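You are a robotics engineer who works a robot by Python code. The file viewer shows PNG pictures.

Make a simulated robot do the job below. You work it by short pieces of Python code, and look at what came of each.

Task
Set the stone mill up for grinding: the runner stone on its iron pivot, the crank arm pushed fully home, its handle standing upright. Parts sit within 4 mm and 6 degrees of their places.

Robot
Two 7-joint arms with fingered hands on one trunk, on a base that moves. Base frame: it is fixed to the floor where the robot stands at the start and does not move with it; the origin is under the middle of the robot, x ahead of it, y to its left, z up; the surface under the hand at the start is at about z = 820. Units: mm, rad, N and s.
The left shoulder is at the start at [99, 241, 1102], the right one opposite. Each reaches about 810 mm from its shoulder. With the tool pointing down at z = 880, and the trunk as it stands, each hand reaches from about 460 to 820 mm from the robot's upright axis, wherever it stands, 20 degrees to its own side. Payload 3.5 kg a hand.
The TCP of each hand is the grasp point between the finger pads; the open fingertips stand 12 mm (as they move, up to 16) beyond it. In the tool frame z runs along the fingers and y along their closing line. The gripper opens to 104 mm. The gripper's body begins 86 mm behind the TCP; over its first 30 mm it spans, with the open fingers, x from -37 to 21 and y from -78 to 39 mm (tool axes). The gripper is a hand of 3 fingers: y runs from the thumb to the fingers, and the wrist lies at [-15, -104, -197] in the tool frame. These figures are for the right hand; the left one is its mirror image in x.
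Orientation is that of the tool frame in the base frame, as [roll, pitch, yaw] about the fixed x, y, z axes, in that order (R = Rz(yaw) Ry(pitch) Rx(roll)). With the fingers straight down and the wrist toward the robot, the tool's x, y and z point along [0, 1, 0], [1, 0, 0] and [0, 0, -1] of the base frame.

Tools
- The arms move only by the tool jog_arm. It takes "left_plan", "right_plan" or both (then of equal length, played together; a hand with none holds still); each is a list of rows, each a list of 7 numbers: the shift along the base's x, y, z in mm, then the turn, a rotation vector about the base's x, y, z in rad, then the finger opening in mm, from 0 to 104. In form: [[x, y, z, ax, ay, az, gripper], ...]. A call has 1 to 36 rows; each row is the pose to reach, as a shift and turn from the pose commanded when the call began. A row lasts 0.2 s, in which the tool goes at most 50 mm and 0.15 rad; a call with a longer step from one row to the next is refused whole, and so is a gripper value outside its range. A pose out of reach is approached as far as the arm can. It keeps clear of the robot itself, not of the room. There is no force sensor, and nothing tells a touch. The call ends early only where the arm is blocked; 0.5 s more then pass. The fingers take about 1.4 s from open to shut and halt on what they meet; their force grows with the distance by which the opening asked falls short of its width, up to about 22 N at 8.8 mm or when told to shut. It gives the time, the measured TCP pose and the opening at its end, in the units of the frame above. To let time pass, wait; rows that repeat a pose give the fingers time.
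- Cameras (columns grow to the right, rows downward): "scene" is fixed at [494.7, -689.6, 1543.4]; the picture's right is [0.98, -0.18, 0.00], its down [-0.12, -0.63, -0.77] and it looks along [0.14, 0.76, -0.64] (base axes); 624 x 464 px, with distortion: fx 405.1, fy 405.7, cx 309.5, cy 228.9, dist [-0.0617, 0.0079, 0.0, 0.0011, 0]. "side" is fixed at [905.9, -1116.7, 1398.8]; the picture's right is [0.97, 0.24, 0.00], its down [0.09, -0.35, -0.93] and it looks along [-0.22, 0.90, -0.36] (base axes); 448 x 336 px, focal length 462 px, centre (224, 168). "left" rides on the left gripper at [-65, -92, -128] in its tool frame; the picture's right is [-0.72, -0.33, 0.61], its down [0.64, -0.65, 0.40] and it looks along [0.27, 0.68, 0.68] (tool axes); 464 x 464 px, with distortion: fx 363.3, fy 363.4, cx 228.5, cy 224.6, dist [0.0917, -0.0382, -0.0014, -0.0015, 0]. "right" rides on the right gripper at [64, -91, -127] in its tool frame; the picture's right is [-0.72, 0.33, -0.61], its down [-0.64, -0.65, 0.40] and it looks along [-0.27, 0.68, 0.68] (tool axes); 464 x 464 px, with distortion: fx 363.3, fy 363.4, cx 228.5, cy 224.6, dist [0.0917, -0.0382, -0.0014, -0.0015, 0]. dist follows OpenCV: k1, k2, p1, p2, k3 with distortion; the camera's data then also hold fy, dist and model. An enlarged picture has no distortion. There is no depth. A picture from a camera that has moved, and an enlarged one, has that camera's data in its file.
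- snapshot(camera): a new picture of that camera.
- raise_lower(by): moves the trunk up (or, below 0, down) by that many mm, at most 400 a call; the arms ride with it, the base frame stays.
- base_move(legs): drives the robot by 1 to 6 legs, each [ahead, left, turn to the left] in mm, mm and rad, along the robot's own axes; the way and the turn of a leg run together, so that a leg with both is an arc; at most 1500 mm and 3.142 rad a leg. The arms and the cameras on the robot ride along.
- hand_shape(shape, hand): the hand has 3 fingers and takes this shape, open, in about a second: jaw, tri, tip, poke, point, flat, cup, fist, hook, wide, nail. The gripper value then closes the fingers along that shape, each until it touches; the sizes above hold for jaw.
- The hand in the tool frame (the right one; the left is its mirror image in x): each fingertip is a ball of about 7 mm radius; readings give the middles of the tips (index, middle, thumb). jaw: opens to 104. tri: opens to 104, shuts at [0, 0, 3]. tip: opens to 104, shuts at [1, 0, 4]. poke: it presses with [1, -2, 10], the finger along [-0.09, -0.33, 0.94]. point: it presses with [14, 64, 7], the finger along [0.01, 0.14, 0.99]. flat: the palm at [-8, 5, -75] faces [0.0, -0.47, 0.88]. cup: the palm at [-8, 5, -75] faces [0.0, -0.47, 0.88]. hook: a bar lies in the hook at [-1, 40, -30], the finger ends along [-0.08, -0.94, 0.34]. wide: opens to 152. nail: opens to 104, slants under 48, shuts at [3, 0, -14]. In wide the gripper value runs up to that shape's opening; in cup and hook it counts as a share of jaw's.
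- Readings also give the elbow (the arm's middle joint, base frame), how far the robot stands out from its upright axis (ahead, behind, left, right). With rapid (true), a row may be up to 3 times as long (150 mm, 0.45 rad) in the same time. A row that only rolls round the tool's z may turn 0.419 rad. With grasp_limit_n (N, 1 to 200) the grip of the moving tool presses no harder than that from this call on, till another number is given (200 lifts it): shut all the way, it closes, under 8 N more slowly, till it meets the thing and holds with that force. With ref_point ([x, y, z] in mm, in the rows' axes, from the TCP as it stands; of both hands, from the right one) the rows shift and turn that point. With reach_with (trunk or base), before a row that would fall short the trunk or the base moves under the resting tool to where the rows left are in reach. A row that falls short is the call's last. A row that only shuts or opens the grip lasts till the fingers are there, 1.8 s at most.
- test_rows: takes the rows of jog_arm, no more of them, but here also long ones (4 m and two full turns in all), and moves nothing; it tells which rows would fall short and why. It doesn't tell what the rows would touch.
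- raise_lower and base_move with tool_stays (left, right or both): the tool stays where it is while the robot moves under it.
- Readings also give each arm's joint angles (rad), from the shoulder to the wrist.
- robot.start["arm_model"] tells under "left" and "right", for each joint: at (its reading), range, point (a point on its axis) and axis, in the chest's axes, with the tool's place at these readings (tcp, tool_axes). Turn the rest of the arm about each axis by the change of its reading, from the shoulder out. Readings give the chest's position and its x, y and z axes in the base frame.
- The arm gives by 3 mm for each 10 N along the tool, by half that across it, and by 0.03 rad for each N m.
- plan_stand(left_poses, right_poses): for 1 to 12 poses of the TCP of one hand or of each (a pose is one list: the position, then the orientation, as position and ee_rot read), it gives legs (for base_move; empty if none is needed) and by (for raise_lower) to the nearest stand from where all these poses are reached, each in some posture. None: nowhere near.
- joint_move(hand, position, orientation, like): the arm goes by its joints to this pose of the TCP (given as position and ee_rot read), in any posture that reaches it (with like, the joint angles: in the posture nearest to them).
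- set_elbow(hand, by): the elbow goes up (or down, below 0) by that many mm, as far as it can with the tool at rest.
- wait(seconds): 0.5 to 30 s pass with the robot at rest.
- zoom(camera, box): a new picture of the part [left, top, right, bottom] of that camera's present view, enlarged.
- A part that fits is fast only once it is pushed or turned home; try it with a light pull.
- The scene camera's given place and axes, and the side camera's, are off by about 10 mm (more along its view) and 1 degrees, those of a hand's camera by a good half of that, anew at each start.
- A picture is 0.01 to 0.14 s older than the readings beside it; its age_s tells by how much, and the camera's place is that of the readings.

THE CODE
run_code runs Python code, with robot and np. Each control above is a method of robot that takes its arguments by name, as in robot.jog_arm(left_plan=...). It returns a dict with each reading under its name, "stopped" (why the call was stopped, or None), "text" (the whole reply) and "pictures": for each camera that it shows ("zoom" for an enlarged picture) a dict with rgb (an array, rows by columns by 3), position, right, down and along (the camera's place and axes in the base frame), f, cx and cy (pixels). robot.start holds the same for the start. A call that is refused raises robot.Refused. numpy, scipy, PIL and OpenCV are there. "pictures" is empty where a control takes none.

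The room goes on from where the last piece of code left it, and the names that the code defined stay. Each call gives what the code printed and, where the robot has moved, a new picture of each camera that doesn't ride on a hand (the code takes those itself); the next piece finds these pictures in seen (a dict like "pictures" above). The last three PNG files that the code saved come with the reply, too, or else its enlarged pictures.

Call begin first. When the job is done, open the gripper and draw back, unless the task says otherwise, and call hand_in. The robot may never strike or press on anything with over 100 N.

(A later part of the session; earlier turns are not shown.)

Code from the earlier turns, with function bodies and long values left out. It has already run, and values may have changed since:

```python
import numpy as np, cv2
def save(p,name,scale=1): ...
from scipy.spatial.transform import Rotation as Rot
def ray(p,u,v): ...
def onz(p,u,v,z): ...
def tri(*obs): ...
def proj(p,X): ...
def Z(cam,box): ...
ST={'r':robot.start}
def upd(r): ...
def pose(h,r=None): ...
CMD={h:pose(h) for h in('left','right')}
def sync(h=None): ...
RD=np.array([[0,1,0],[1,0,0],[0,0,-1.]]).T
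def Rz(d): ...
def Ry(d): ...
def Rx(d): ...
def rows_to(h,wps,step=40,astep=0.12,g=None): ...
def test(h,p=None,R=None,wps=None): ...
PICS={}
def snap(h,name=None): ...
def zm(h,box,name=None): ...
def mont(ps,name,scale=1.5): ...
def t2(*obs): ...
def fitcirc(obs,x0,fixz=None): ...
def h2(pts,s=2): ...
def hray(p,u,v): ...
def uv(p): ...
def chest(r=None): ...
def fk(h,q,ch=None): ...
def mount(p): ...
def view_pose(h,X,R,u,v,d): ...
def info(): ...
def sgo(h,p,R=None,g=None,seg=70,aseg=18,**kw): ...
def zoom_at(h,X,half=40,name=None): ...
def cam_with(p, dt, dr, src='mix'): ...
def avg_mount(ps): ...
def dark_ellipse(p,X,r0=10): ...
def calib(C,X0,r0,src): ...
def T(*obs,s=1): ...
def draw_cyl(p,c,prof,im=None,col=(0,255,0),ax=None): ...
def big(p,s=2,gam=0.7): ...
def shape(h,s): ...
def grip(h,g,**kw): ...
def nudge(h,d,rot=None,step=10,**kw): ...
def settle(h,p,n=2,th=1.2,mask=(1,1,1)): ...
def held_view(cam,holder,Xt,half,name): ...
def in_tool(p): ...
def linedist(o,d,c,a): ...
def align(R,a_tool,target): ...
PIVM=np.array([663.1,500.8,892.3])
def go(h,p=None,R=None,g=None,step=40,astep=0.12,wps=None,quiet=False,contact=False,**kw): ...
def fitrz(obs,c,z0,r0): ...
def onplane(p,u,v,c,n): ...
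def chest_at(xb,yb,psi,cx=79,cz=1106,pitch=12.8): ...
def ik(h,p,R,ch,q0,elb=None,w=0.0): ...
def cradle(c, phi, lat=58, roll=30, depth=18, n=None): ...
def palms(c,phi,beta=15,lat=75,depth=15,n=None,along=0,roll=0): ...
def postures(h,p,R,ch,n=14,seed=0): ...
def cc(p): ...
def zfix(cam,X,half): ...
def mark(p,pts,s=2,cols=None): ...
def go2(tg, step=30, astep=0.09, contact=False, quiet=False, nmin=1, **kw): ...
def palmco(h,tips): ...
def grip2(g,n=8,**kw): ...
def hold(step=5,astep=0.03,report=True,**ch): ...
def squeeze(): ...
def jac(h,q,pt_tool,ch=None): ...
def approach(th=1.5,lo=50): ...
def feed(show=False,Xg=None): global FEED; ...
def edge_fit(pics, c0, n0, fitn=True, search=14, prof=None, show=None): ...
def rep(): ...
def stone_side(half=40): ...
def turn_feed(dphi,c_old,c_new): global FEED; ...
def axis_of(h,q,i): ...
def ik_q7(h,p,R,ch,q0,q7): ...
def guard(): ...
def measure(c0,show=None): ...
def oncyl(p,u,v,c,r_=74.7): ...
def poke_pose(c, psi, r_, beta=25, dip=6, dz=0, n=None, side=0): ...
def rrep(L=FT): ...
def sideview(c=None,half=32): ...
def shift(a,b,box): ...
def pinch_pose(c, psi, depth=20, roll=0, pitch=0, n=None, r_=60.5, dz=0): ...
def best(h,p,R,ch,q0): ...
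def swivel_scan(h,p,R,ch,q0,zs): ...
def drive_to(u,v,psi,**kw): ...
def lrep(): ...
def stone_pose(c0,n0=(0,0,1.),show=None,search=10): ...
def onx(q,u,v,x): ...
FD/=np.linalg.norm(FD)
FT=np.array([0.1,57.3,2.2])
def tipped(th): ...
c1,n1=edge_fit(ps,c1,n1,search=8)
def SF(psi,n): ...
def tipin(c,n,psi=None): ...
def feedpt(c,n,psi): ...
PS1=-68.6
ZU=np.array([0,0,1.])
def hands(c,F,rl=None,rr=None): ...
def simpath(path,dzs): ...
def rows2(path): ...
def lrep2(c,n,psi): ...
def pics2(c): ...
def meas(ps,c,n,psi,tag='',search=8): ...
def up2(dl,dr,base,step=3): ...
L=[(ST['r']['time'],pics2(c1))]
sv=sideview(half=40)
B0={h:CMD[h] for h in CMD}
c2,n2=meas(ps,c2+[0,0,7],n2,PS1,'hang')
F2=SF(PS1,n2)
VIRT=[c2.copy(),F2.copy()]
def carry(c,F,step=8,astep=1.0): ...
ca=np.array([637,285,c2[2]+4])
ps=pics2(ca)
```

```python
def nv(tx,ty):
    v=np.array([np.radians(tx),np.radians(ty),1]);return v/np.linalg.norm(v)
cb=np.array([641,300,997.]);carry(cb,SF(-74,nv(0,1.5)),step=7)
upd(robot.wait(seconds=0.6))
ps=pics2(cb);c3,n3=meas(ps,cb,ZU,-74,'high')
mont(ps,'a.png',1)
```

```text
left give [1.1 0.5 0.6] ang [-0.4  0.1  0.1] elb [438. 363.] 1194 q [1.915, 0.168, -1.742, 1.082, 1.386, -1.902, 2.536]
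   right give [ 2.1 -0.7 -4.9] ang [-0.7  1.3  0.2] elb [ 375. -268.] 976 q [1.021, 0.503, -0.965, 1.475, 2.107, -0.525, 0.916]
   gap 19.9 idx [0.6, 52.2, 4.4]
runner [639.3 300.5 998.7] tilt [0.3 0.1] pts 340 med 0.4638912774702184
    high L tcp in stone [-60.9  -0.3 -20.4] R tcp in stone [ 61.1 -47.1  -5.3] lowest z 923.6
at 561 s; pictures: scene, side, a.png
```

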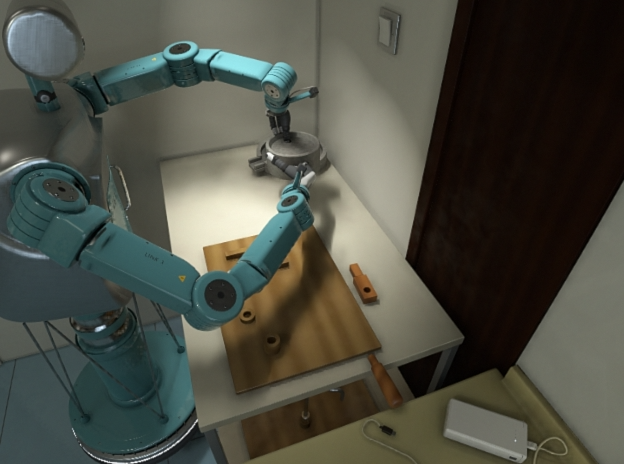

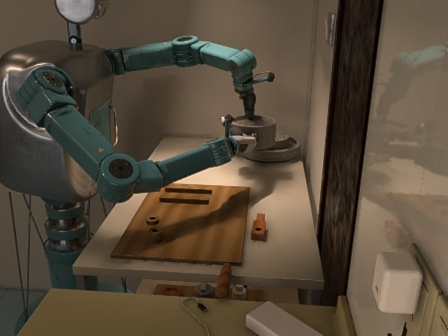

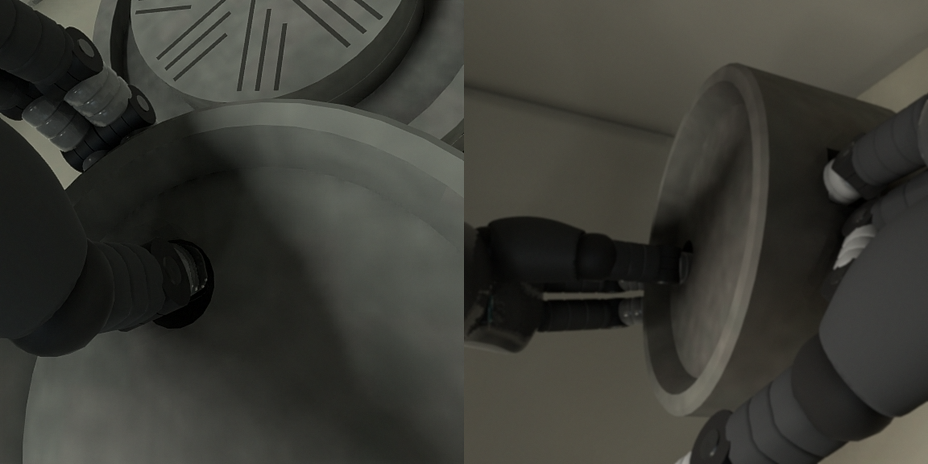

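```python
carry(np.array([653,400,997.]),SF(-79,nv(0,1.5)),step=9)
ce=np.array([PIVM[0]+1.7,PIVM[1]-0.5,997.]);carry(ce,SF(-83,nv(0,1.5)),step=9)
upd(robot.wait(seconds=0.8))
ps=pics2(ce);c3,n3=meas(ps,ce,ZU,-83,'over')
print(c3-PIVM)
mont(ps,'a.png',1)
S=snap('scene');D=snap('side')
zs=[zfix('scene',PIVM+[0,0,35],42),zfix('side',PIVM+[0,0,35],36)]
ims=[]
for z in zs:
    im=draw_cyl(cc(z),c3,[(0,66.6),(-2,74.7),(-74.3,74.7)],big(z,1.3),ax=n3);ims.append(draw_cyl(cc(z),PIVM,[(0,74),(0,6),(21,1)],im,col=(255,0,0)))
mont(ims,'b.png',1)
```

```text
left give [ 0.2  2.4 -0.6] ang [-0.   0.1  0.2] elb [424. 416.] 1192 q [1.922, 0.351, -1.778, 1.061, 1.293, -1.777, 2.267]
   right give [ 3.   1.9 -4.3] ang [-0.4  1.3 -0. ] elb [ 410. -193.] 992 q [1.162, 0.26, -1.168, 1.299, 1.967, -0.271, 1.082]
   gap 19.1 idx [0.4, 53.0, 3.7]
   left give [1.2 1.2 1.1] ang [-0.3  0.1  0.1] elb [417. 442.] 1182 q [1.918, 0.436, -1.799, 0.846, 1.244, -1.614, 1.929]
   right give [ 4.4  1.  -5.1] ang [-0.4  1.5  0.1] elb [418. -86.] 1010 q [1.253, -0.091, -1.213, 0.901, 2.053, -0.173, 0.969]
   gap 18.7 idx [0.3, 52.2, 3.8]
runner [665.7 502.1 998.4] tilt [1.4 0.4] pts 363 med 0.435786743950062
    over L tcp in stone [-61.4  -2.4 -19.6] R tcp in stone [ 59.9 -47.4  -6.4] lowest z 921.9
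[  2.6   1.3 106.1]
at 575 s; pictures: scene, side, a.png, b.png
```

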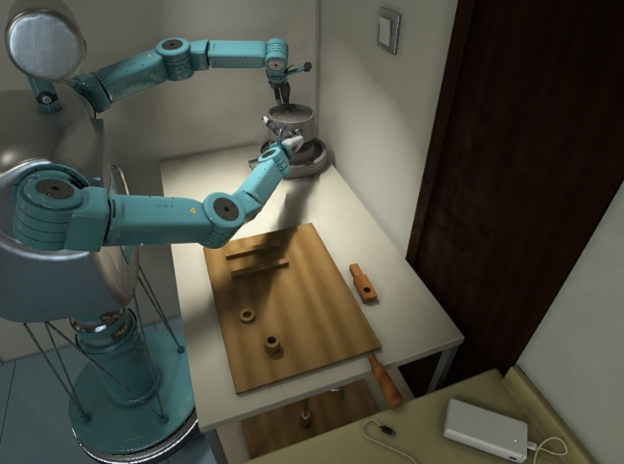

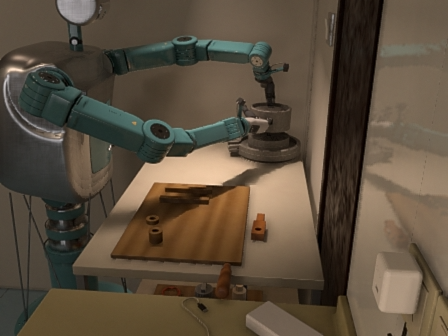

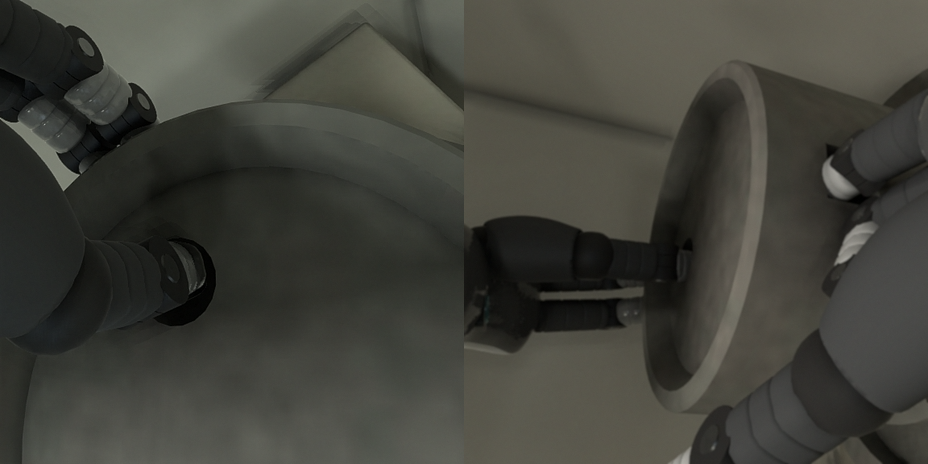

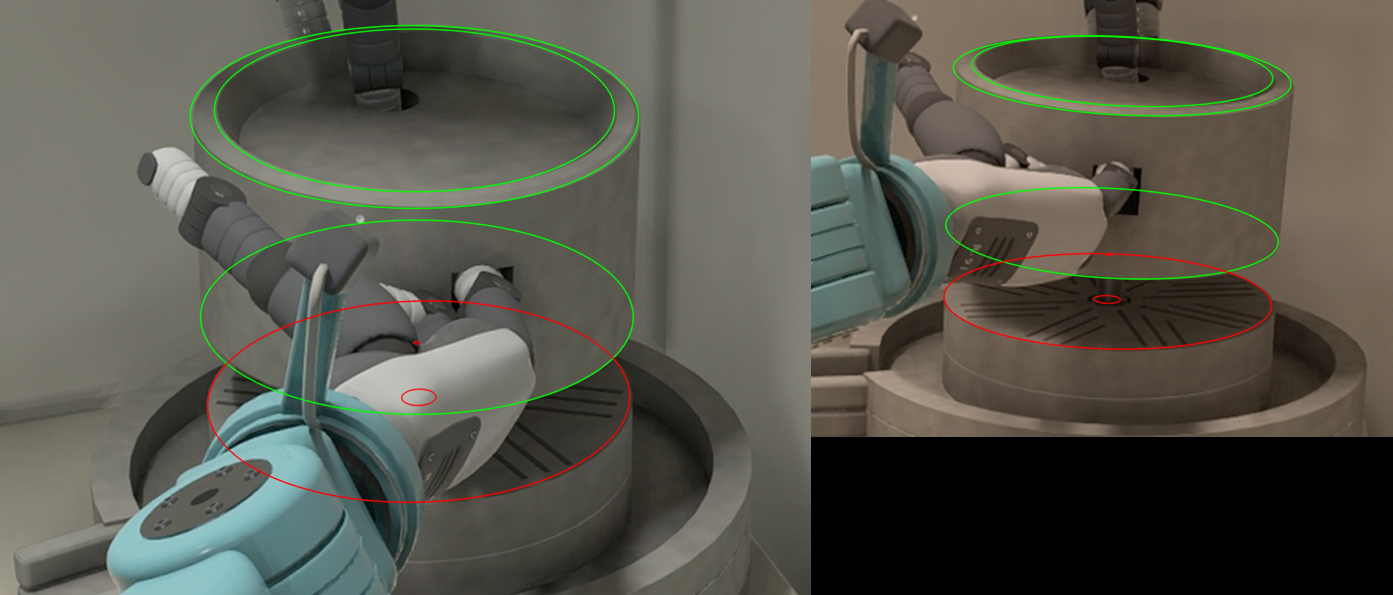

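```python
nn=nv(-1.0,1.2);cd=ce+[-1.9,-0.9,0]
carry(cd+[0,0,-7],SF(-83,nn),step=4);upd(robot.wait(seconds=0.5))
ps=pics2(ce);c3,n3=meas(ps,c3+[-1.5,-1,-7],ZU,-83,'7');print('bottom',c3-74.3*n3-PIVM)
off=(c3-74.3*n3-PIVM)[:2]
if np.linalg.norm(off)<2.5:
    carry(cd+[0,0,-20],SF(-83,nn),step=3);upd(robot.wait(seconds=0.5))
    ps=pics2(ce);c3,n3=meas(ps,c3+[0,0,-13],ZU,-83,'20');print('bottom',c3-74.3*n3-PIVM)
def millview():
    zs=[zfix('scene',PIVM+[0,0,35],42),zfix('side',PIVM+[0,0,35],36)]
    ims=[]
    for z in zs:
        im=draw_cyl(cc(z),c3,[(0,66.6),(-2,74.7)],big(z,1.3),ax=n3);ims.append(im)
    mont(ims,'b.png',1)
millview()
```

```text
left give [1.5 2.5 0.3] ang [0.  0.2 0.1] elb [415. 451.] 1183 q [1.916, 0.457, -1.822, 0.904, 1.243, -1.597, 1.977]
   right give [ 3.8  1.3 -5.6] ang [-0.5  1.5  0. ] elb [418. -86.] 1004 q [1.229, -0.096, -1.199, 0.885, 2.185, -0.176, 0.791]
   gap 19.4 idx [0.0, 52.2, 4.3]
runner [663.9 501.6 990.7] tilt [1.7 0.5] pts 334 med 0.44833557993617185
    7 L tcp in stone [-62.3  -2.1 -19.3] R tcp in stone [ 60.  -48.1  -7.7] lowest z 913.8
bottom [-1.4  0.2 24.1]
   left give [1.4 0.6 0.2] ang [-0.1  0.2  0.2] elb [416. 453.] 1177 q [1.894, 0.464, -1.82, 0.916, 1.232, -1.583, 1.995]
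   right give [ 3.2  1.6 -4.6] ang [-0.4  1.6  0.1] elb [411. -80.] 996 q [1.203, -0.113, -1.176, 0.848, 2.281, -0.197, 0.654]
   gap 19.8 idx [0.0, 52.2, 4.3]
runner [662.5 500.5 978.6] tilt [0.  0.9] pts 361 med 0.5427036330917369
    20 L tcp in stone [-61.3  -1.3 -19.5] R tcp in stone [ 58.9 -47.2  -6.7] lowest z 902.9
bottom [-0.6 -1.4 12.1]
at 583 s; pictures: scene, side, b.png
```

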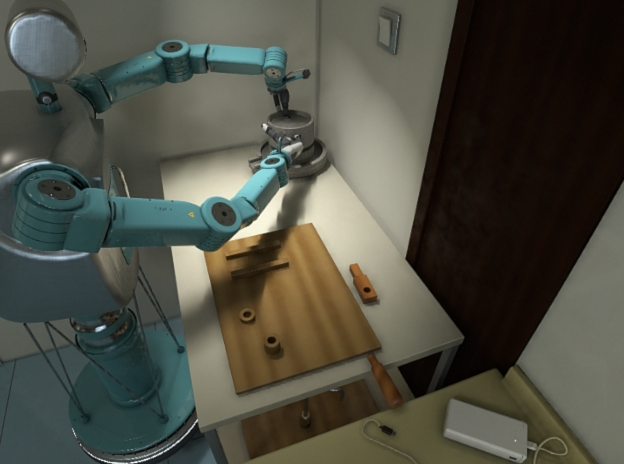

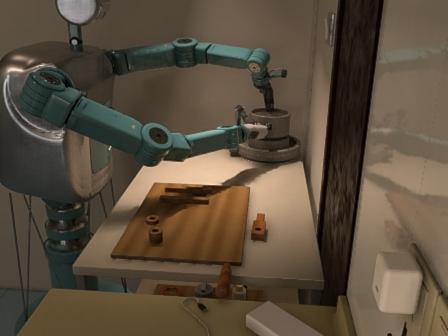

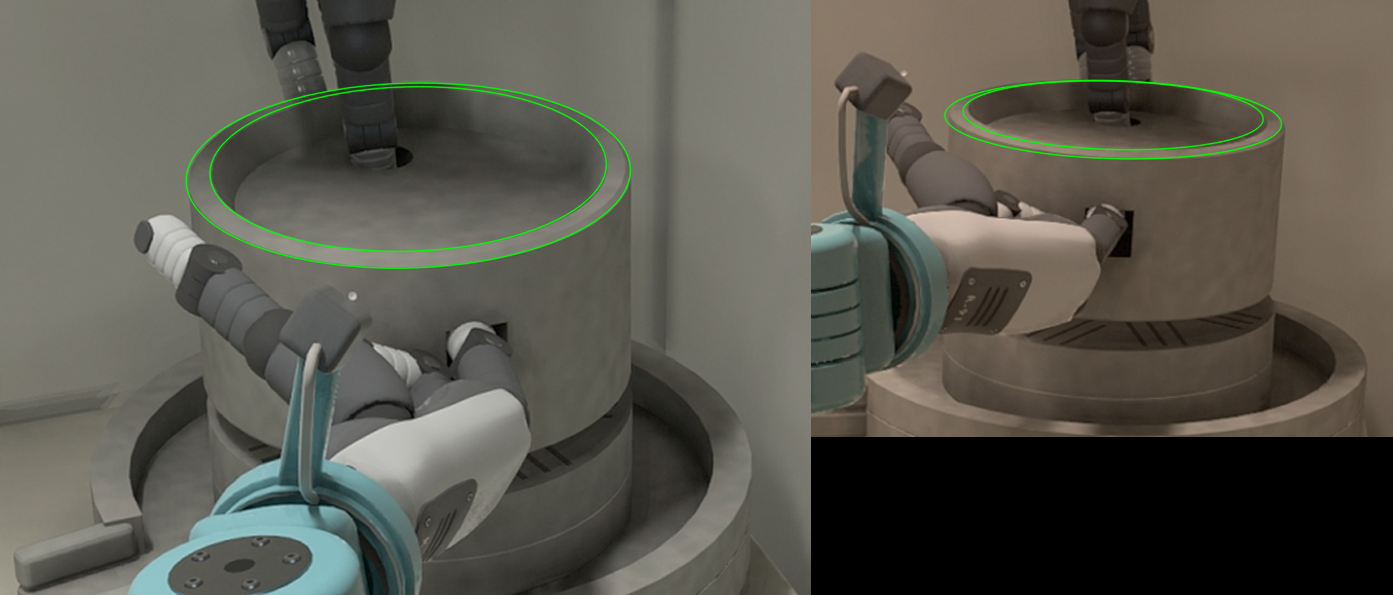

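```python
carry(cd+[0,0.5,-32.5],SF(-83,nn),step=3);upd(robot.wait(seconds=0.5))
B0={h:CMD[h] for h in CMD}
up2(-1,-6,B0,2);upd(robot.wait(seconds=0.8));guard()
for h in('left','right'):
    t,R=pose(h);print('  ',h,'give',t-CMD[h][0],'ang',np.degrees(Rot.from_matrix(R@CMD[h][1].T).as_rotvec()))
ps=pics2(ce);c3,n3=meas(ps,c3+[0,0,-12],ZU,-83,'down');print('bottom',c3-74.3*n3-PIVM);tipin(c3,n3,-83)
millview()
```

```text
left give [2.4 1.1 3.9] ang [-0.1  0.1  0.2] elb [418. 450.] 1170 q [1.873, 0.461, -1.819, 0.909, 1.223, -1.567, 2.002]
   right give [ 2.6  0.3 -5.5] ang [-0.2  1.4  0. ] elb [405. -76.] 992 q [1.176, -0.136, -1.15, 0.799, 2.374, -0.22, 0.515]
   gap 20.2 idx [1.6, 53.0, 4.0]
   left give [2.  1.1 4.7] ang [0.  0.1 0.1]
   right give [ 2.5  0.3 -2.8] ang [0.  0.7 0.1]
runner [662.1 500.5 966.3] tilt [ 0.3 -1.6] pts 393 med 0.5453885724808565
    down L tcp in stone [-61.5   0.  -18.8] R tcp in stone [ 59.9 -47.5  -8.5] lowest z 889.6
bottom [-1.5  1.7 -0.3]
right tip in stone [ 45.3  -2.9 -28.2] tcp [ 59.9 -47.5  -8.5]
at 592 s; pictures: scene, side, b.png
```

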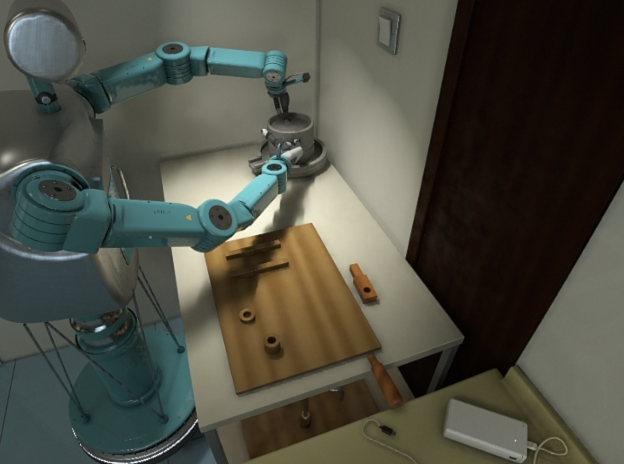

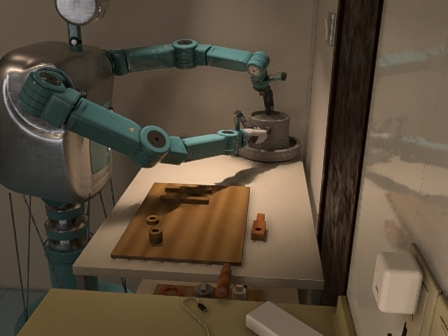

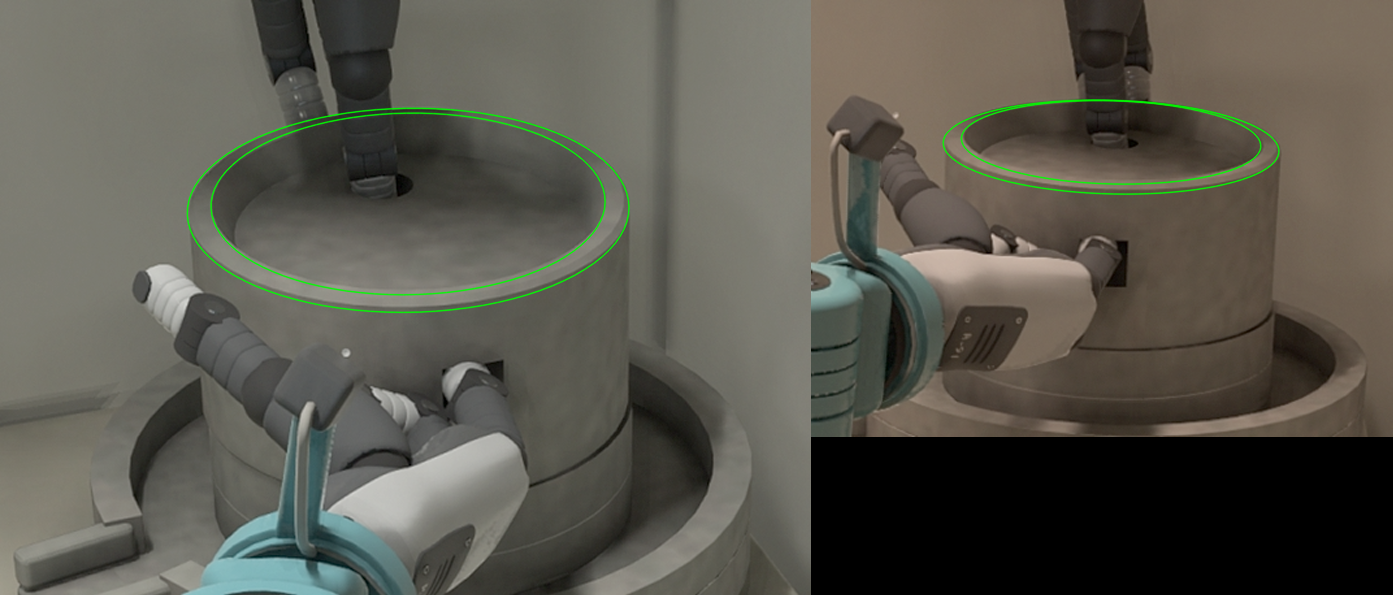

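```python
grip('left',33);upd(robot.wait(seconds=0.5));sync('left')
t,R=pose('left');cs=np.array([PIVM[0],PIVM[1],966.6]);lrep2(cs,ZU,-83)
go('left',t+[0,0,14],R,step=5);lrep2(cs,ZU,-83)
go('left',t+[0,0,60],R,step=12);guard()
nudge('right',[0,0,-3.5],step=2,contact=True);upd(robot.wait(seconds=0.5));tipin(cs,ZU,-83)
t,R=pose('right');print(t-CMD['right'][0],np.degrees(Rot.from_matrix(R@CMD['right'][1].T).as_rotvec()),ST['r']['right_fingertips'])
print(Rz(-83).T@R@FD)
c3,n3=cs,ZU;millview()
```

```text
grip 33 32.4 [[-8.7, 23.8, 3.9], [9.0, 24.3, 3.7], [-0.3, -23.6, 3.0]] [653.2 560.  945.3]
  L tips(rel) [ 83.6  -6.8 -26.5  84.   10.8 -28.9  35.    2.6 -21.8] give [0. 0. 0.] ang [0. 0. 0.] gap 33.2 q67 [-1.56, 2.002]
left at [652.1 561.6 959.9] err [-1.   1.3  0.7] ang [-0.1 -0.   0. ] gap 33.3
  L tips(rel) [ 85.   -5.9 -11.9  85.4  11.6 -14.3  36.4   3.4  -7. ] give [1.4 0.8 0.7] ang [-0.   0.1  0. ] gap 33.3 q67 [-1.564, 1.993]
left at [ 652.5  559.8 1006.1] err [-0.6 -0.5  0.9] ang [-0.1 -0.1  0.1] gap 33.3
right at [621.8 435.  956.8] err [ 2.1 -0.2  1.3] ang [-0.   0.  -0.1] gap 91.8
right tip in stone [ 45.4  -5.2 -29.4] tcp [ 60.2 -49.3  -9.5]
[ 1.8 -0.2  1.6] [-0.   0.  -0.1] [[0.2, 50.4, 4.3], [-9.4, -3.5, -47.6], [-0.2, -58.9, 2.1]]
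[-1.  -0.   0.1]
at 601 s; pictures: scene, side, b.png
```

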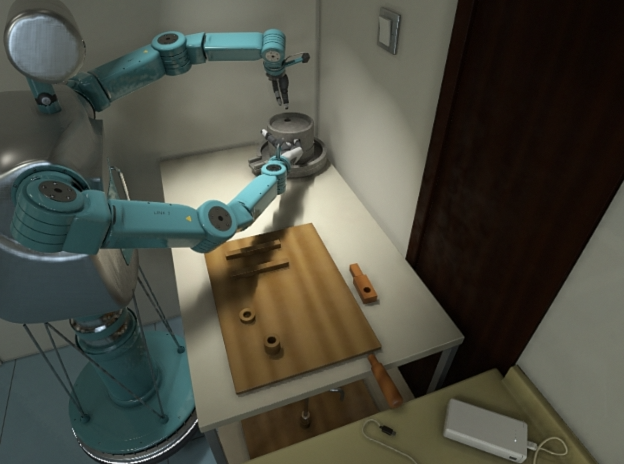

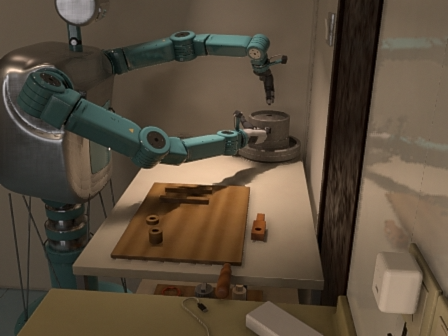

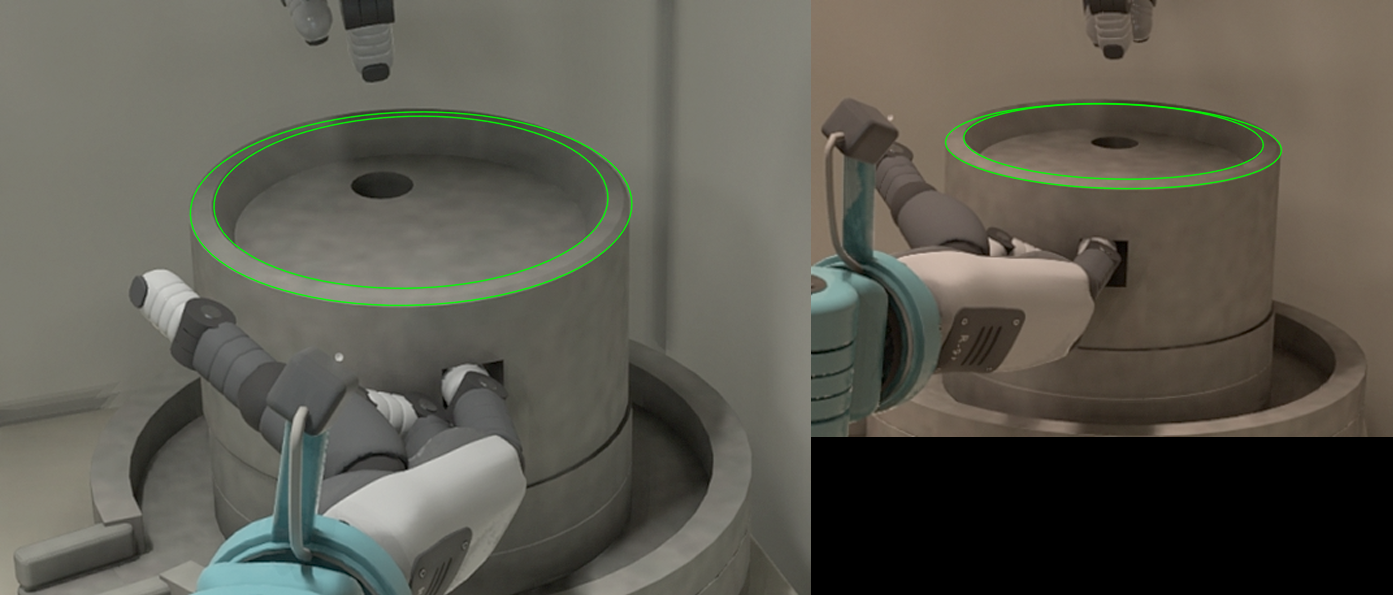

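```python
Fm=Rz(-83)
for d in ([3,2,-2],[6,1,-1],[10,0,0],[12,0,0],[20,0,0]):
    nudge('right',Fm@np.array(d,float),step=4,contact=True,quiet=True);guard();tipin(cs,ZU,-83)
    t,R=pose('right');print('   give',Fm.T@(t-CMD['right'][0]),ST['r']['right_fingertips'][0],ST['r']['right_joint angles'])
millview()
```

```text
right tip in stone [ 46.5  -8.8 -29.7] tcp [ 60.6 -50.9 -11.4]
   give [-2.2 -1.8  1.7] [0.8, 47.8, 3.8] [1.159, -0.152, -1.115, 0.759, 2.443, -0.255, 0.38]
right tip in stone [ 53.6  -7.  -31.2] tcp [ 68.5 -48.8 -13.2]
   give [-0.3 -0.8  0.9] [0.8, 47.6, 4.8] [1.152, -0.133, -1.119, 0.78, 2.44, -0.255, 0.386]
right tip in stone [ 62.5  -5.3 -32.1] tcp [ 77.8 -48.4 -13.4]
   give [-1.  -0.4  0.7] [0.7, 49.2, 5.0] [1.147, -0.089, -1.136, 0.834, 2.436, -0.243, 0.414]
right tip in stone [ 74.7   0.9 -36.4] tcp [ 90.5 -48.6 -13.7]
   give [-0.3 -0.5  0.4] [0.1, 56.6, 3.5] [1.145, -0.042, -1.157, 0.892, 2.433, -0.23, 0.443]
right tip in stone [ 94.3   2.2 -38.3] tcp [109.2 -48.9 -13.9]
   give [-1.6 -0.8  0.2] [-0.7, 58.5, 2.2] [1.141, 0.038, -1.185, 0.988, 2.429, -0.208, 0.485]
at 610 s; pictures: scene, side, b.png
```

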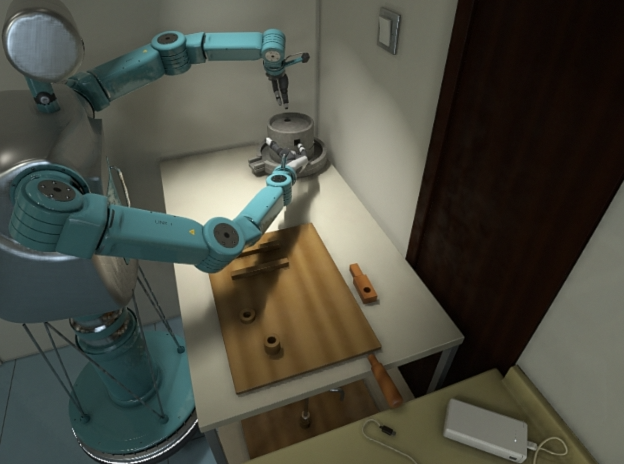

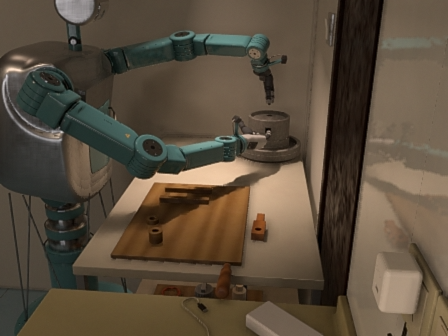

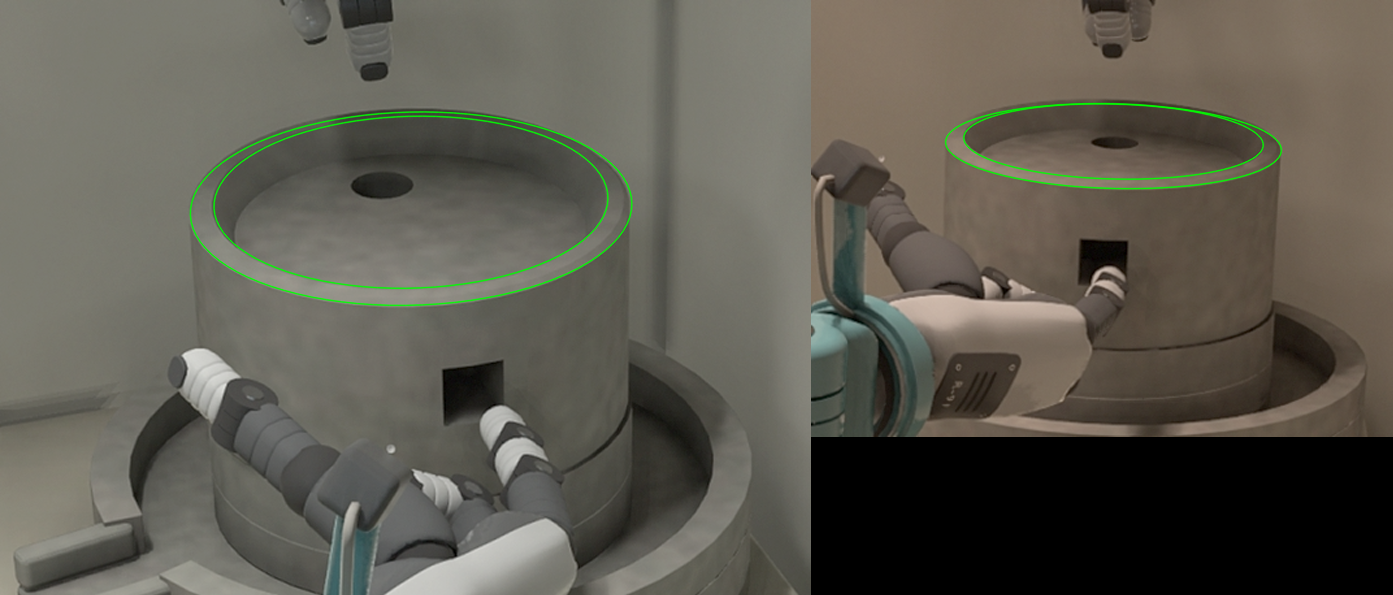

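```python
sync();nudge('right',Fm@np.array([50,0,12.]),step=20);guard();upd(robot.wait(seconds=0.8))
ps=pics2(cs)+[zfix('scene',cs-[0,0,30],42),zfix('side',cs-[0,0,30],36)]
c4,n4=edge_fit(ps,cs,ZU,search=8);print('bottom',c4-74.3*n4-PIVM)
MM=cs+Fm@np.array([74,0,-35.7])
m1=zoom_at('right',MM,39,'m1');m2=zfix('scene',MM,12);m3=zfix('side',MM,10);PICS['m2']=m2;PICS['m3']=m3
mont([big(m1,1,0.6),big(m2,1,0.6),big(m3,1,0.6)],'a.png',1)
mont([draw_cyl(cc(p),c4,[(-10.9,60.0),(0,66.6),(-2,74.7)],big(p,1.0),ax=n4) for p in ps[:3]],'b.png',1)
mont([big(zfix('side',PIVM,34),2.5)],'c.png',1)
```

```text
right at [633.7 336.2 964. ] err [-0.3 -0.7 -0.7] ang [0.  0.  0.1] gap 91.9
runner [662.2 500.7 967. ] tilt [ 0.4 -0.5] pts 958 med 0.5225773594765425
bottom [-1.4  0.6  0.4]
at 619 s; pictures: scene, side, a.png, b.png, c.png
```

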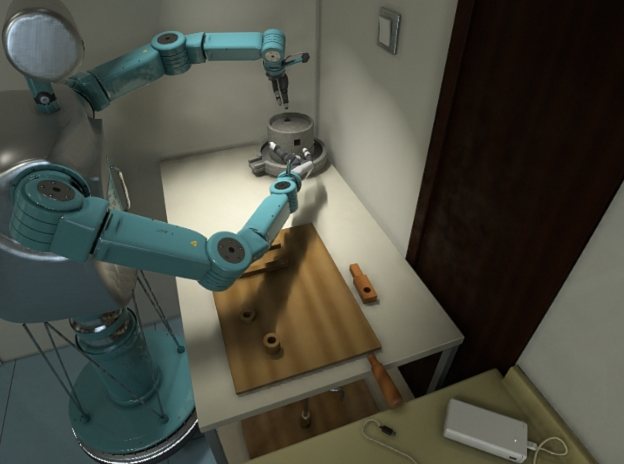

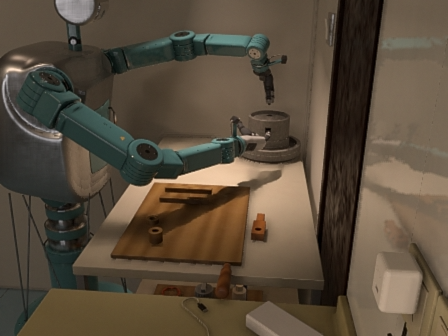

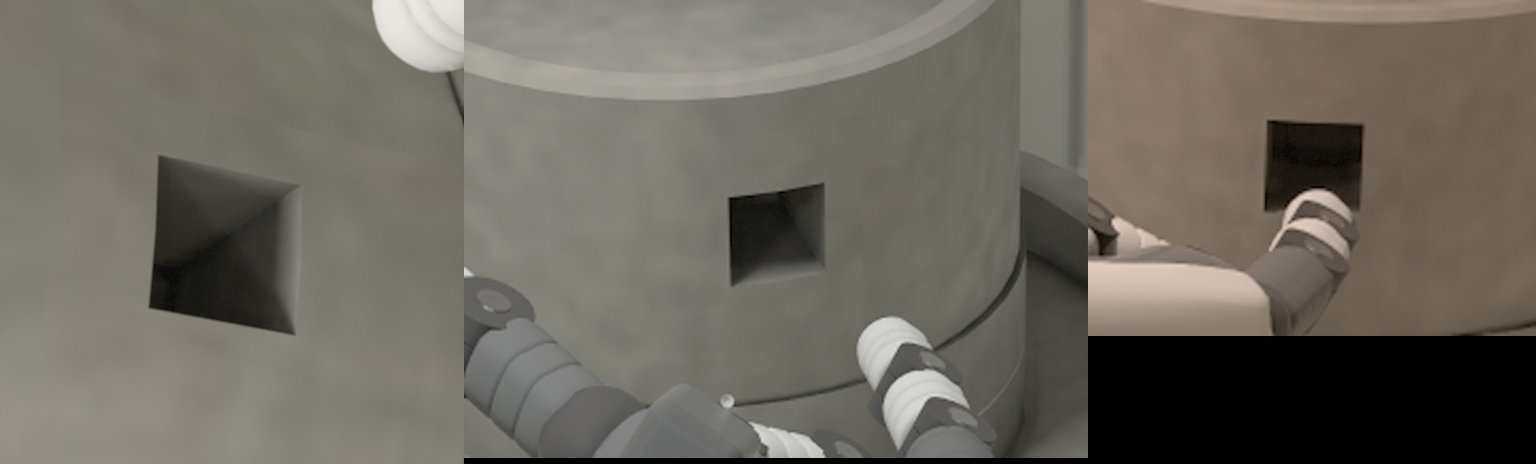

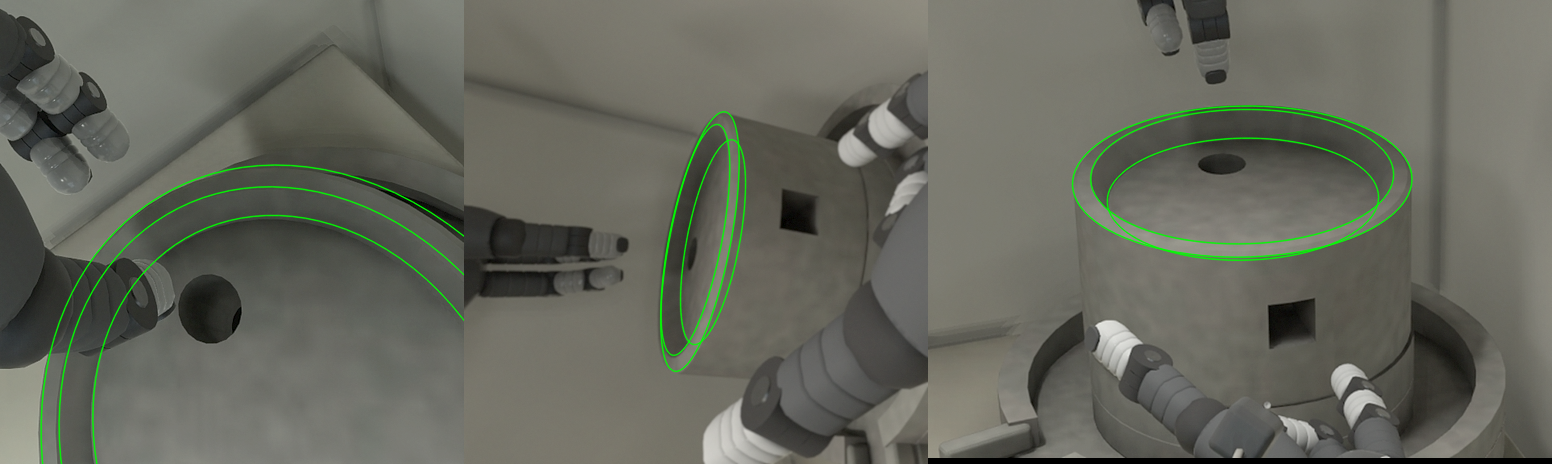

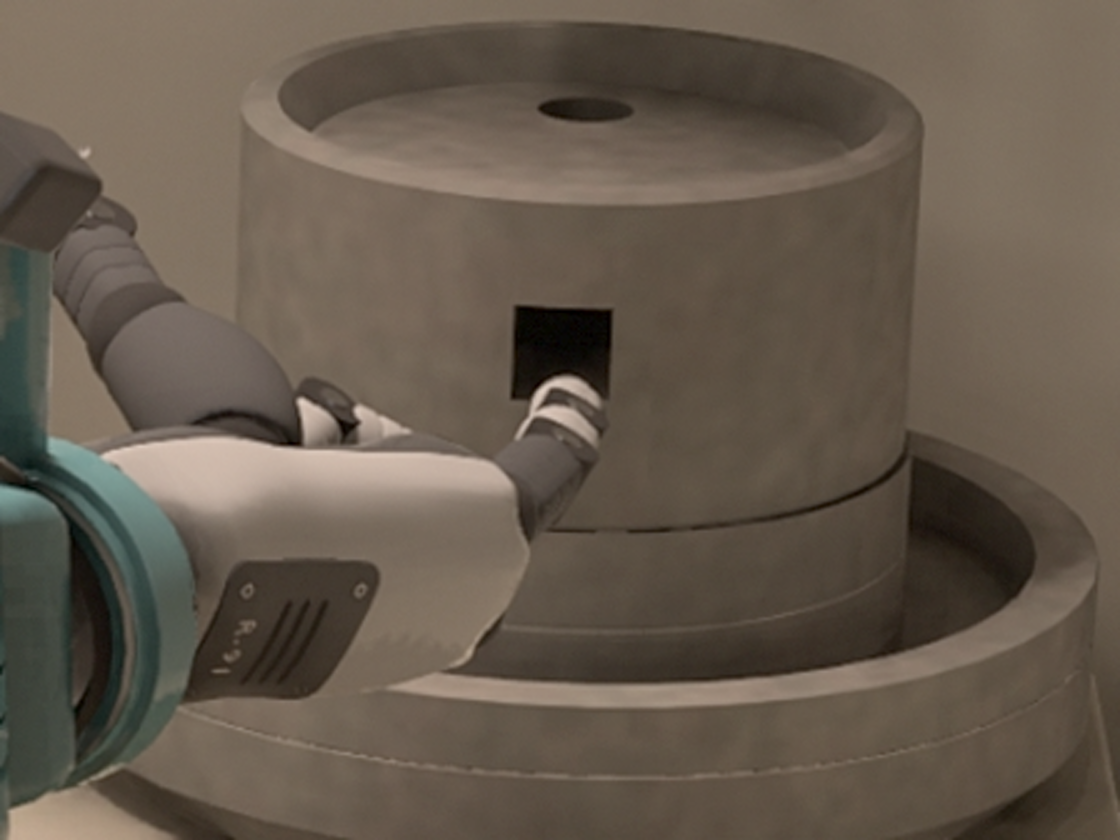

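```python
TL=T(('m1',150,307),('m2',264,198),('m3',180,121));TR=T(('m1',159,156),('m2',360,183),('m3',275,124))
BL=T(('m1',295,334),('m2',267,286),('m3',177,211));BR=T(('m1',300,186),('m2',361,268))
for x in(TL,TR,BL,BR): print(x)
MO=np.mean([TL[0],TR[0],BL[0],BR[0]],0);d=MO-c4;print(MO,np.degrees(np.arctan2(d[1],d[0])),np.hypot(*d[:2]),d[2])
for nm,pts in(('m1',[(150,307),(159,156),(295,334),(300,186)]),('m2',[(264,198),(360,183),(267,286),(361,268)])):
    X=np.array([oncyl(cc(nm),u,v,c4) for u,v in pts]);d=X.mean(0)-c4;print(nm,X.mean(0),np.degrees(np.arctan2(d[1],d[0])),np.linalg.norm(X[0]-X[1]),np.linalg.norm(X[0]-X[2]))
info()
CR=np.array([738.9,-117.2,838.9])
PICS['c1']=zfix('scene',CR+[-3,28,-10],30);PICS['c2']=zfix('side',CR+[-3,28,-10],20)
mont([big(PICS['c1'],1.4,0.8),big(PICS['c2'],1.4,0.8)],'a.png',1)
```

```text
(array([661.1, 428.8, 940. ]), [0.5, 0.5, 0.3])
(array([681.8, 430.8, 940.3]), [0.5, 0.6, 0.3])
(array([661.1, 428.8, 919.4]), [0.7, 0.5, 0.5])
(array([683.6, 439.5, 915.4]), [0.1, 0.1])
[671.9 432.  928.8] -81.9411072641311 69.40367164992429 -38.26950438979702
m1 [670.3 427.2 930.8] -83.71988251176742 20.65113711824343 20.71502466446902
m2 [671.5 427.3 931. ] -82.74665550720876 21.039724309717496 20.499853460655068
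left tcp [ 650.7  559.9 1005.4] elbow [338.2, 510.3, 1199.4] uv [413.9 451.1] wrist uv [683.9 370.3] [691.6 398.3] q [1.974, 0.447, -1.826, 0.88, 1.272, -1.634, 1.937]
right tcp [633.7 336.1 963.8] elbow [433.1, -113.3, 983.3] uv [ 410.  -179.7] wrist uv [598.5  24.1] [623.5  72.9] q [1.159, 0.225, -1.234, 1.189, 2.429, -0.182, 0.583]
base [48.5, 99.7, 0.187] out [732.0, 240.0, 415.0, 356.0] chest [111.9, 110.5, 1146.4] [-241.0, 513.0]
at 621 s; pictures: a.png
```

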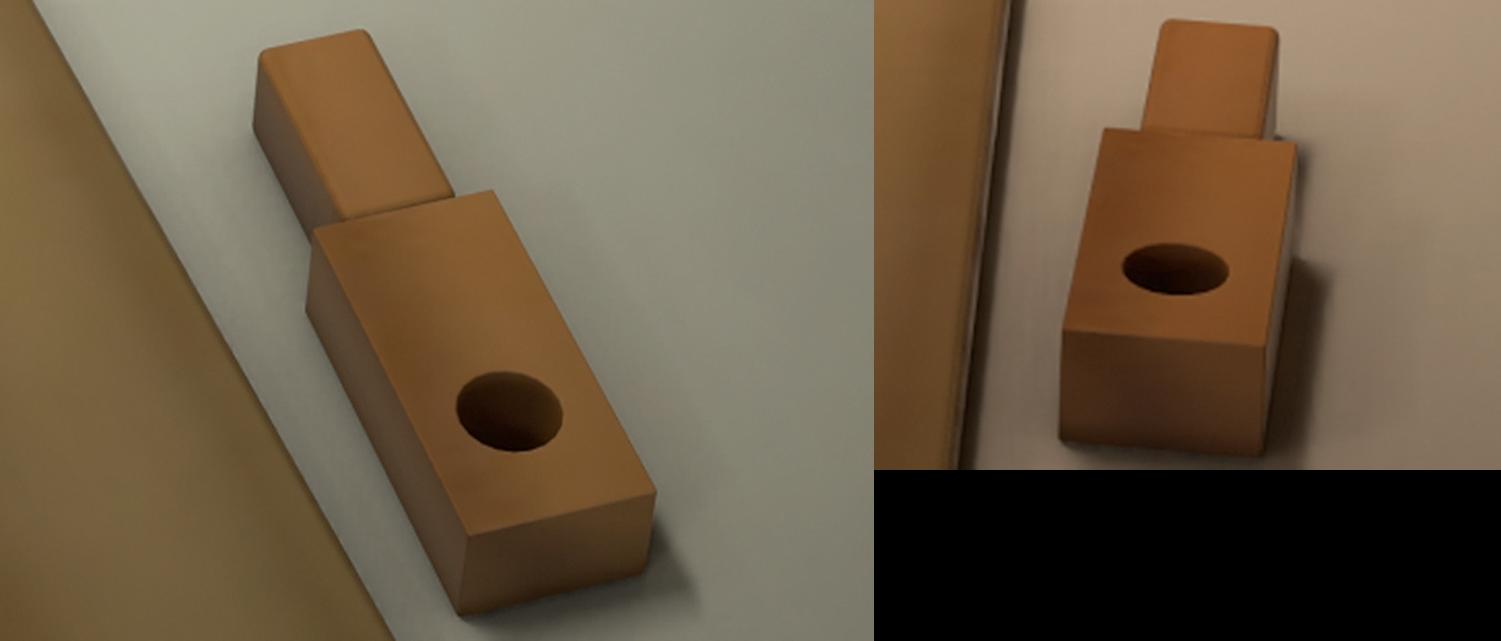

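```python
PM=-83.2;MO=np.array([671.0,427.3,930.8])
pts={'A':((313,231),(229,128)),'B':((493,190),(424,142)),'C':((657,490),(391,346)),'D':((469,536),(189,330)),'D_':((459,615),(185,441)),'C_':((647,571),(389,456)),'T1':((260,52),(287,19)),'T2':((367,28),(405,28)),'H':((509.5,411.5),(301.5,268.5))}
K={}
for k,(a,b) in pts.items():
    K[k],e=T(('c1',*a),('c2',*b),s=1.4);print(k,K[k],e)
ax=(K['A']+K['B']-K['C']-K['D'])/2;print('body len',np.linalg.norm(ax),'dir',np.degrees(np.arctan2(ax[1],ax[0])),'w',np.linalg.norm(K['A']-K['B']),np.linalg.norm(K['C']-K['D']),'h',K['D'][2]-K['D_'][2],K['C'][2]-K['C_'][2])
ax/=np.linalg.norm(ax);sh=(K['A']+K['B'])/2
print('tenon',((K['T1']+K['T2'])/2-sh)@ax,np.linalg.norm(K['T1']-K['T2']),'hole',(K['H']-sh)@ax, uv(K['H']),uv(sh))
```

```text
A [718.1 -72.7 838.6] [0.2, 0.2]
B [749.7 -69.2 838.4] [0.2, 0.2]
C [ 755.8 -135.9  837.9] [0.5, 0.5]
D [ 724.6 -139.1  838. ] [0.3, 0.3]
D_ [ 724.5 -138.7  818.4] [0.6, 0.6]
C_ [ 756.2 -136.   818.7] [0.5, 0.5]
T1 [720.3 -31.4 838.7] [0.3, 0.3]
T2 [739.8 -28.6 838.1] [0.3, 0.3]
H [ 738.1 -116.2  838.4] [0.3, 0.3]
body len 66.81261973148577 dir 95.39810765958907 w 31.771778701075487 31.40218761176939 h 19.598395299781487 19.234965874901377
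tenon 41.13199632412194 19.78417202320388 hole -45.39899386727076 [ 710.8 -230.2] [ 713.8 -184.9]
at 621 s; pictures: none, as the robot has not moved
```

```python
CA=np.array([np.cos(np.radians(95.4)),np.sin(np.radians(95.4)),0]);CN=np.array([CA[1],-CA[0],0]);SH=sh.copy()
for u,v in[(35,0),(215,330),(392,636)]:
    X=onz(cc('c1'),u/1.4,v/1.4,831.0);print(X,(X-SH)@CA,(X-SH)@CN)
RG=Rz(5.4)@RD;PG=SH-CA*30;PG[2]=834
print(PG)
q=np.array(ST['r']['right_joint angles']);p0,R0=CMD['right']
way=[(np.array([620,200,1000.]),R0),(np.array([660,0,1000.]),RG),(PG+[0,0,90],RG),(PG,RG)]
pc,Rc=p0,R0
for p,R in way:
    rv=Rot.from_matrix(R@Rc.T).as_rotvec()
    for s in np.linspace(0,1,7)[1:]:
        q,e,pts=ik('right',pc+(p-pc)*s,Rot.from_rotvec(rv*s).as_matrix()@Rc,chest(),q)
        if s in(0.5,1): print((pc+(p-pc)*s).round(),round(e,1),np.array2string(q,precision=2),uv(pts[3]).round(),pts[3][2].round(),pts[5].round())
    pc,Rc=p,R
print(test('right',wps=[(p,R,None) for p,R in way]))
```

```text
[688.4  -4.  831. ] 70.97865144044943 -39.00985248659662
[699.3 -83.8 831. ] -9.51379711170873 -35.69008345203764
[ 709.8 -150.1  831. ] -76.4964210046662 -31.46126434725341
[ 736.7 -100.9  834. ]
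[627. 268. 982.] 0.0 [ 1.18  0.47 -1.28  1.45  2.46 -0.15  0.65] [ 400. -253.] 998.0 [581.  50. 970.]
[ 620.  200. 1000.] 0.0 [ 1.16  0.69 -1.24  1.63  2.49 -0.19  0.68] [ 373. -312.] 1011.0 [574. -19. 987.]
[ 640.  100. 1000.] 0.0 [ 2.15  0.81 -2.13  1.74  1.89 -0.43  1.24] [ 376. -342.] 1216.0 [ 590.  -67. 1141.]
[ 660.    0. 1000.] 0.0 [ 2.49  0.61 -2.4   1.84  1.39 -0.86  1.35] [ 365. -298.] 1301.0 [ 557.  -25. 1197.]
[698. -50. 962.] 0.0 [ 2.39  0.69 -2.46  1.72  1.35 -0.75  1.22] [ 370. -319.] 1272.0 [ 596.  -75. 1159.]
[ 737. -101.  924.] 0.0 [ 2.27  0.74 -2.48  1.53  1.4  -0.62  1.03] [ 377. -330.] 1240.0 [ 634. -126. 1121.]
[ 737. -101.  879.] 0.0 [ 2.17  0.72 -2.49  1.51  1.28 -0.56  1.14] [ 389. -326.] 1219.0 [ 634. -126. 1076.]
[ 737. -101.  834.] 0.0 [ 2.05  0.7  -2.48  1.46  1.15 -0.5   1.26] [ 400. -320.] 1193.0 [ 634. -126. 1031.]
every row is in reach
right fingertips at the last pose, as now bent (base frame): [[795.0, -97.0, 832.0], [734.0, -111.0, 881.0], [679.0, -108.0, 832.0]]
at 623 s; pictures: scene, side
```

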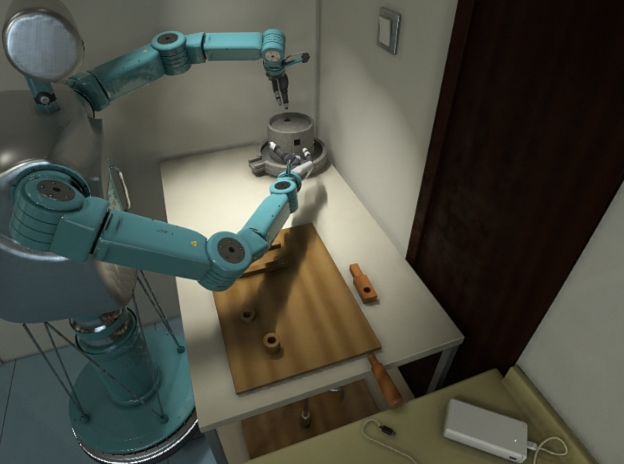

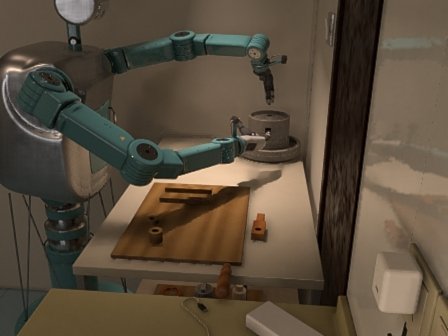

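```python
sgo('right',way[0][0],way[0][1]);guard()
shape('right','tri');grip('right',60)
sgo('right',way[1][0],way[1][1],aseg=25);guard();info()
sgo('right',way[2][0],way[2][1],g=38);guard();info()
upd(robot.wait(seconds=0.6))
z=zoom_at('right',SH-CA*15,130,'c3');mont([big(z,2,0.8)],'a.png',1)
```

```text
right at [ 620.2  198.7 1000.1] err [ 0.2 -1.3  0.1] ang [-0.   0.1 -0.1] gap 91.9
tri 101.4 [[8.5, 55.3, 3.7], [-9.1, 53.5, 4.4], [-0.2, -58.9, 2.1]]
grip 60 57.9 [[8.9, 36.7, 3.6], [-8.4, 37.2, 4.5], [0.2, -37.3, 3.1]] [620.3 198.1 998.7]
right at [660.6  -1.8 999.3] err [ 0.6 -1.8 -0.7] ang [ 0.5  0.  -0.1] gap 58.3
left tcp [ 652.2  559.6 1005.8] elbow [339.5, 504.2, 1203.6] uv [414.2 444.9] wrist uv [684.1 370.9] [691.9 398.8] q [1.95, 0.435, -1.829, 0.855, 1.271, -1.616, 1.932]
right tcp [660.6  -1.8 999.3] elbow [418.0, -261.6, 1268.4] uv [ 371.9 -323.8] wrist uv [ 547.2 -113.9] [ 580.3 -115.7] q [2.302, 0.717, -2.168, 1.833, 1.278, -1.012, 1.312]
base [48.5, 99.7, 0.187] out [732.0, 240.0, 411.0, 496.0] chest [108.8, 110.5, 1155.3] [-246.0, 508.0]
right at [ 738.1 -103.1  922.1] err [ 1.4 -2.2 -1.9] ang [0.6 0.1 0.1] gap 38.2
left tcp [ 652.   559.6 1005.9] elbow [341.3, 501.4, 1205.5] uv [415.5 441.8] wrist uv [684.5 370.7] [692.2 398.7] q [1.948, 0.435, -1.831, 0.853, 1.271, -1.616, 1.932]
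right tcp [ 738.1 -103.1  922.1] elbow [422.3, -290.4, 1196.9] uv [ 371.7 -352.9] wrist uv [ 608.3 -227.6] [ 641.3 -229.3] q [2.014, 0.859, -2.1, 1.499, 1.251, -0.799, 0.939]
base [48.5, 99.7, 0.187] out [732.0, 240.0, 411.0, 527.0] chest [109.1, 109.7, 1156.9] [-246.0, 508.0]
at 641 s; pictures: scene, side, a.png
```

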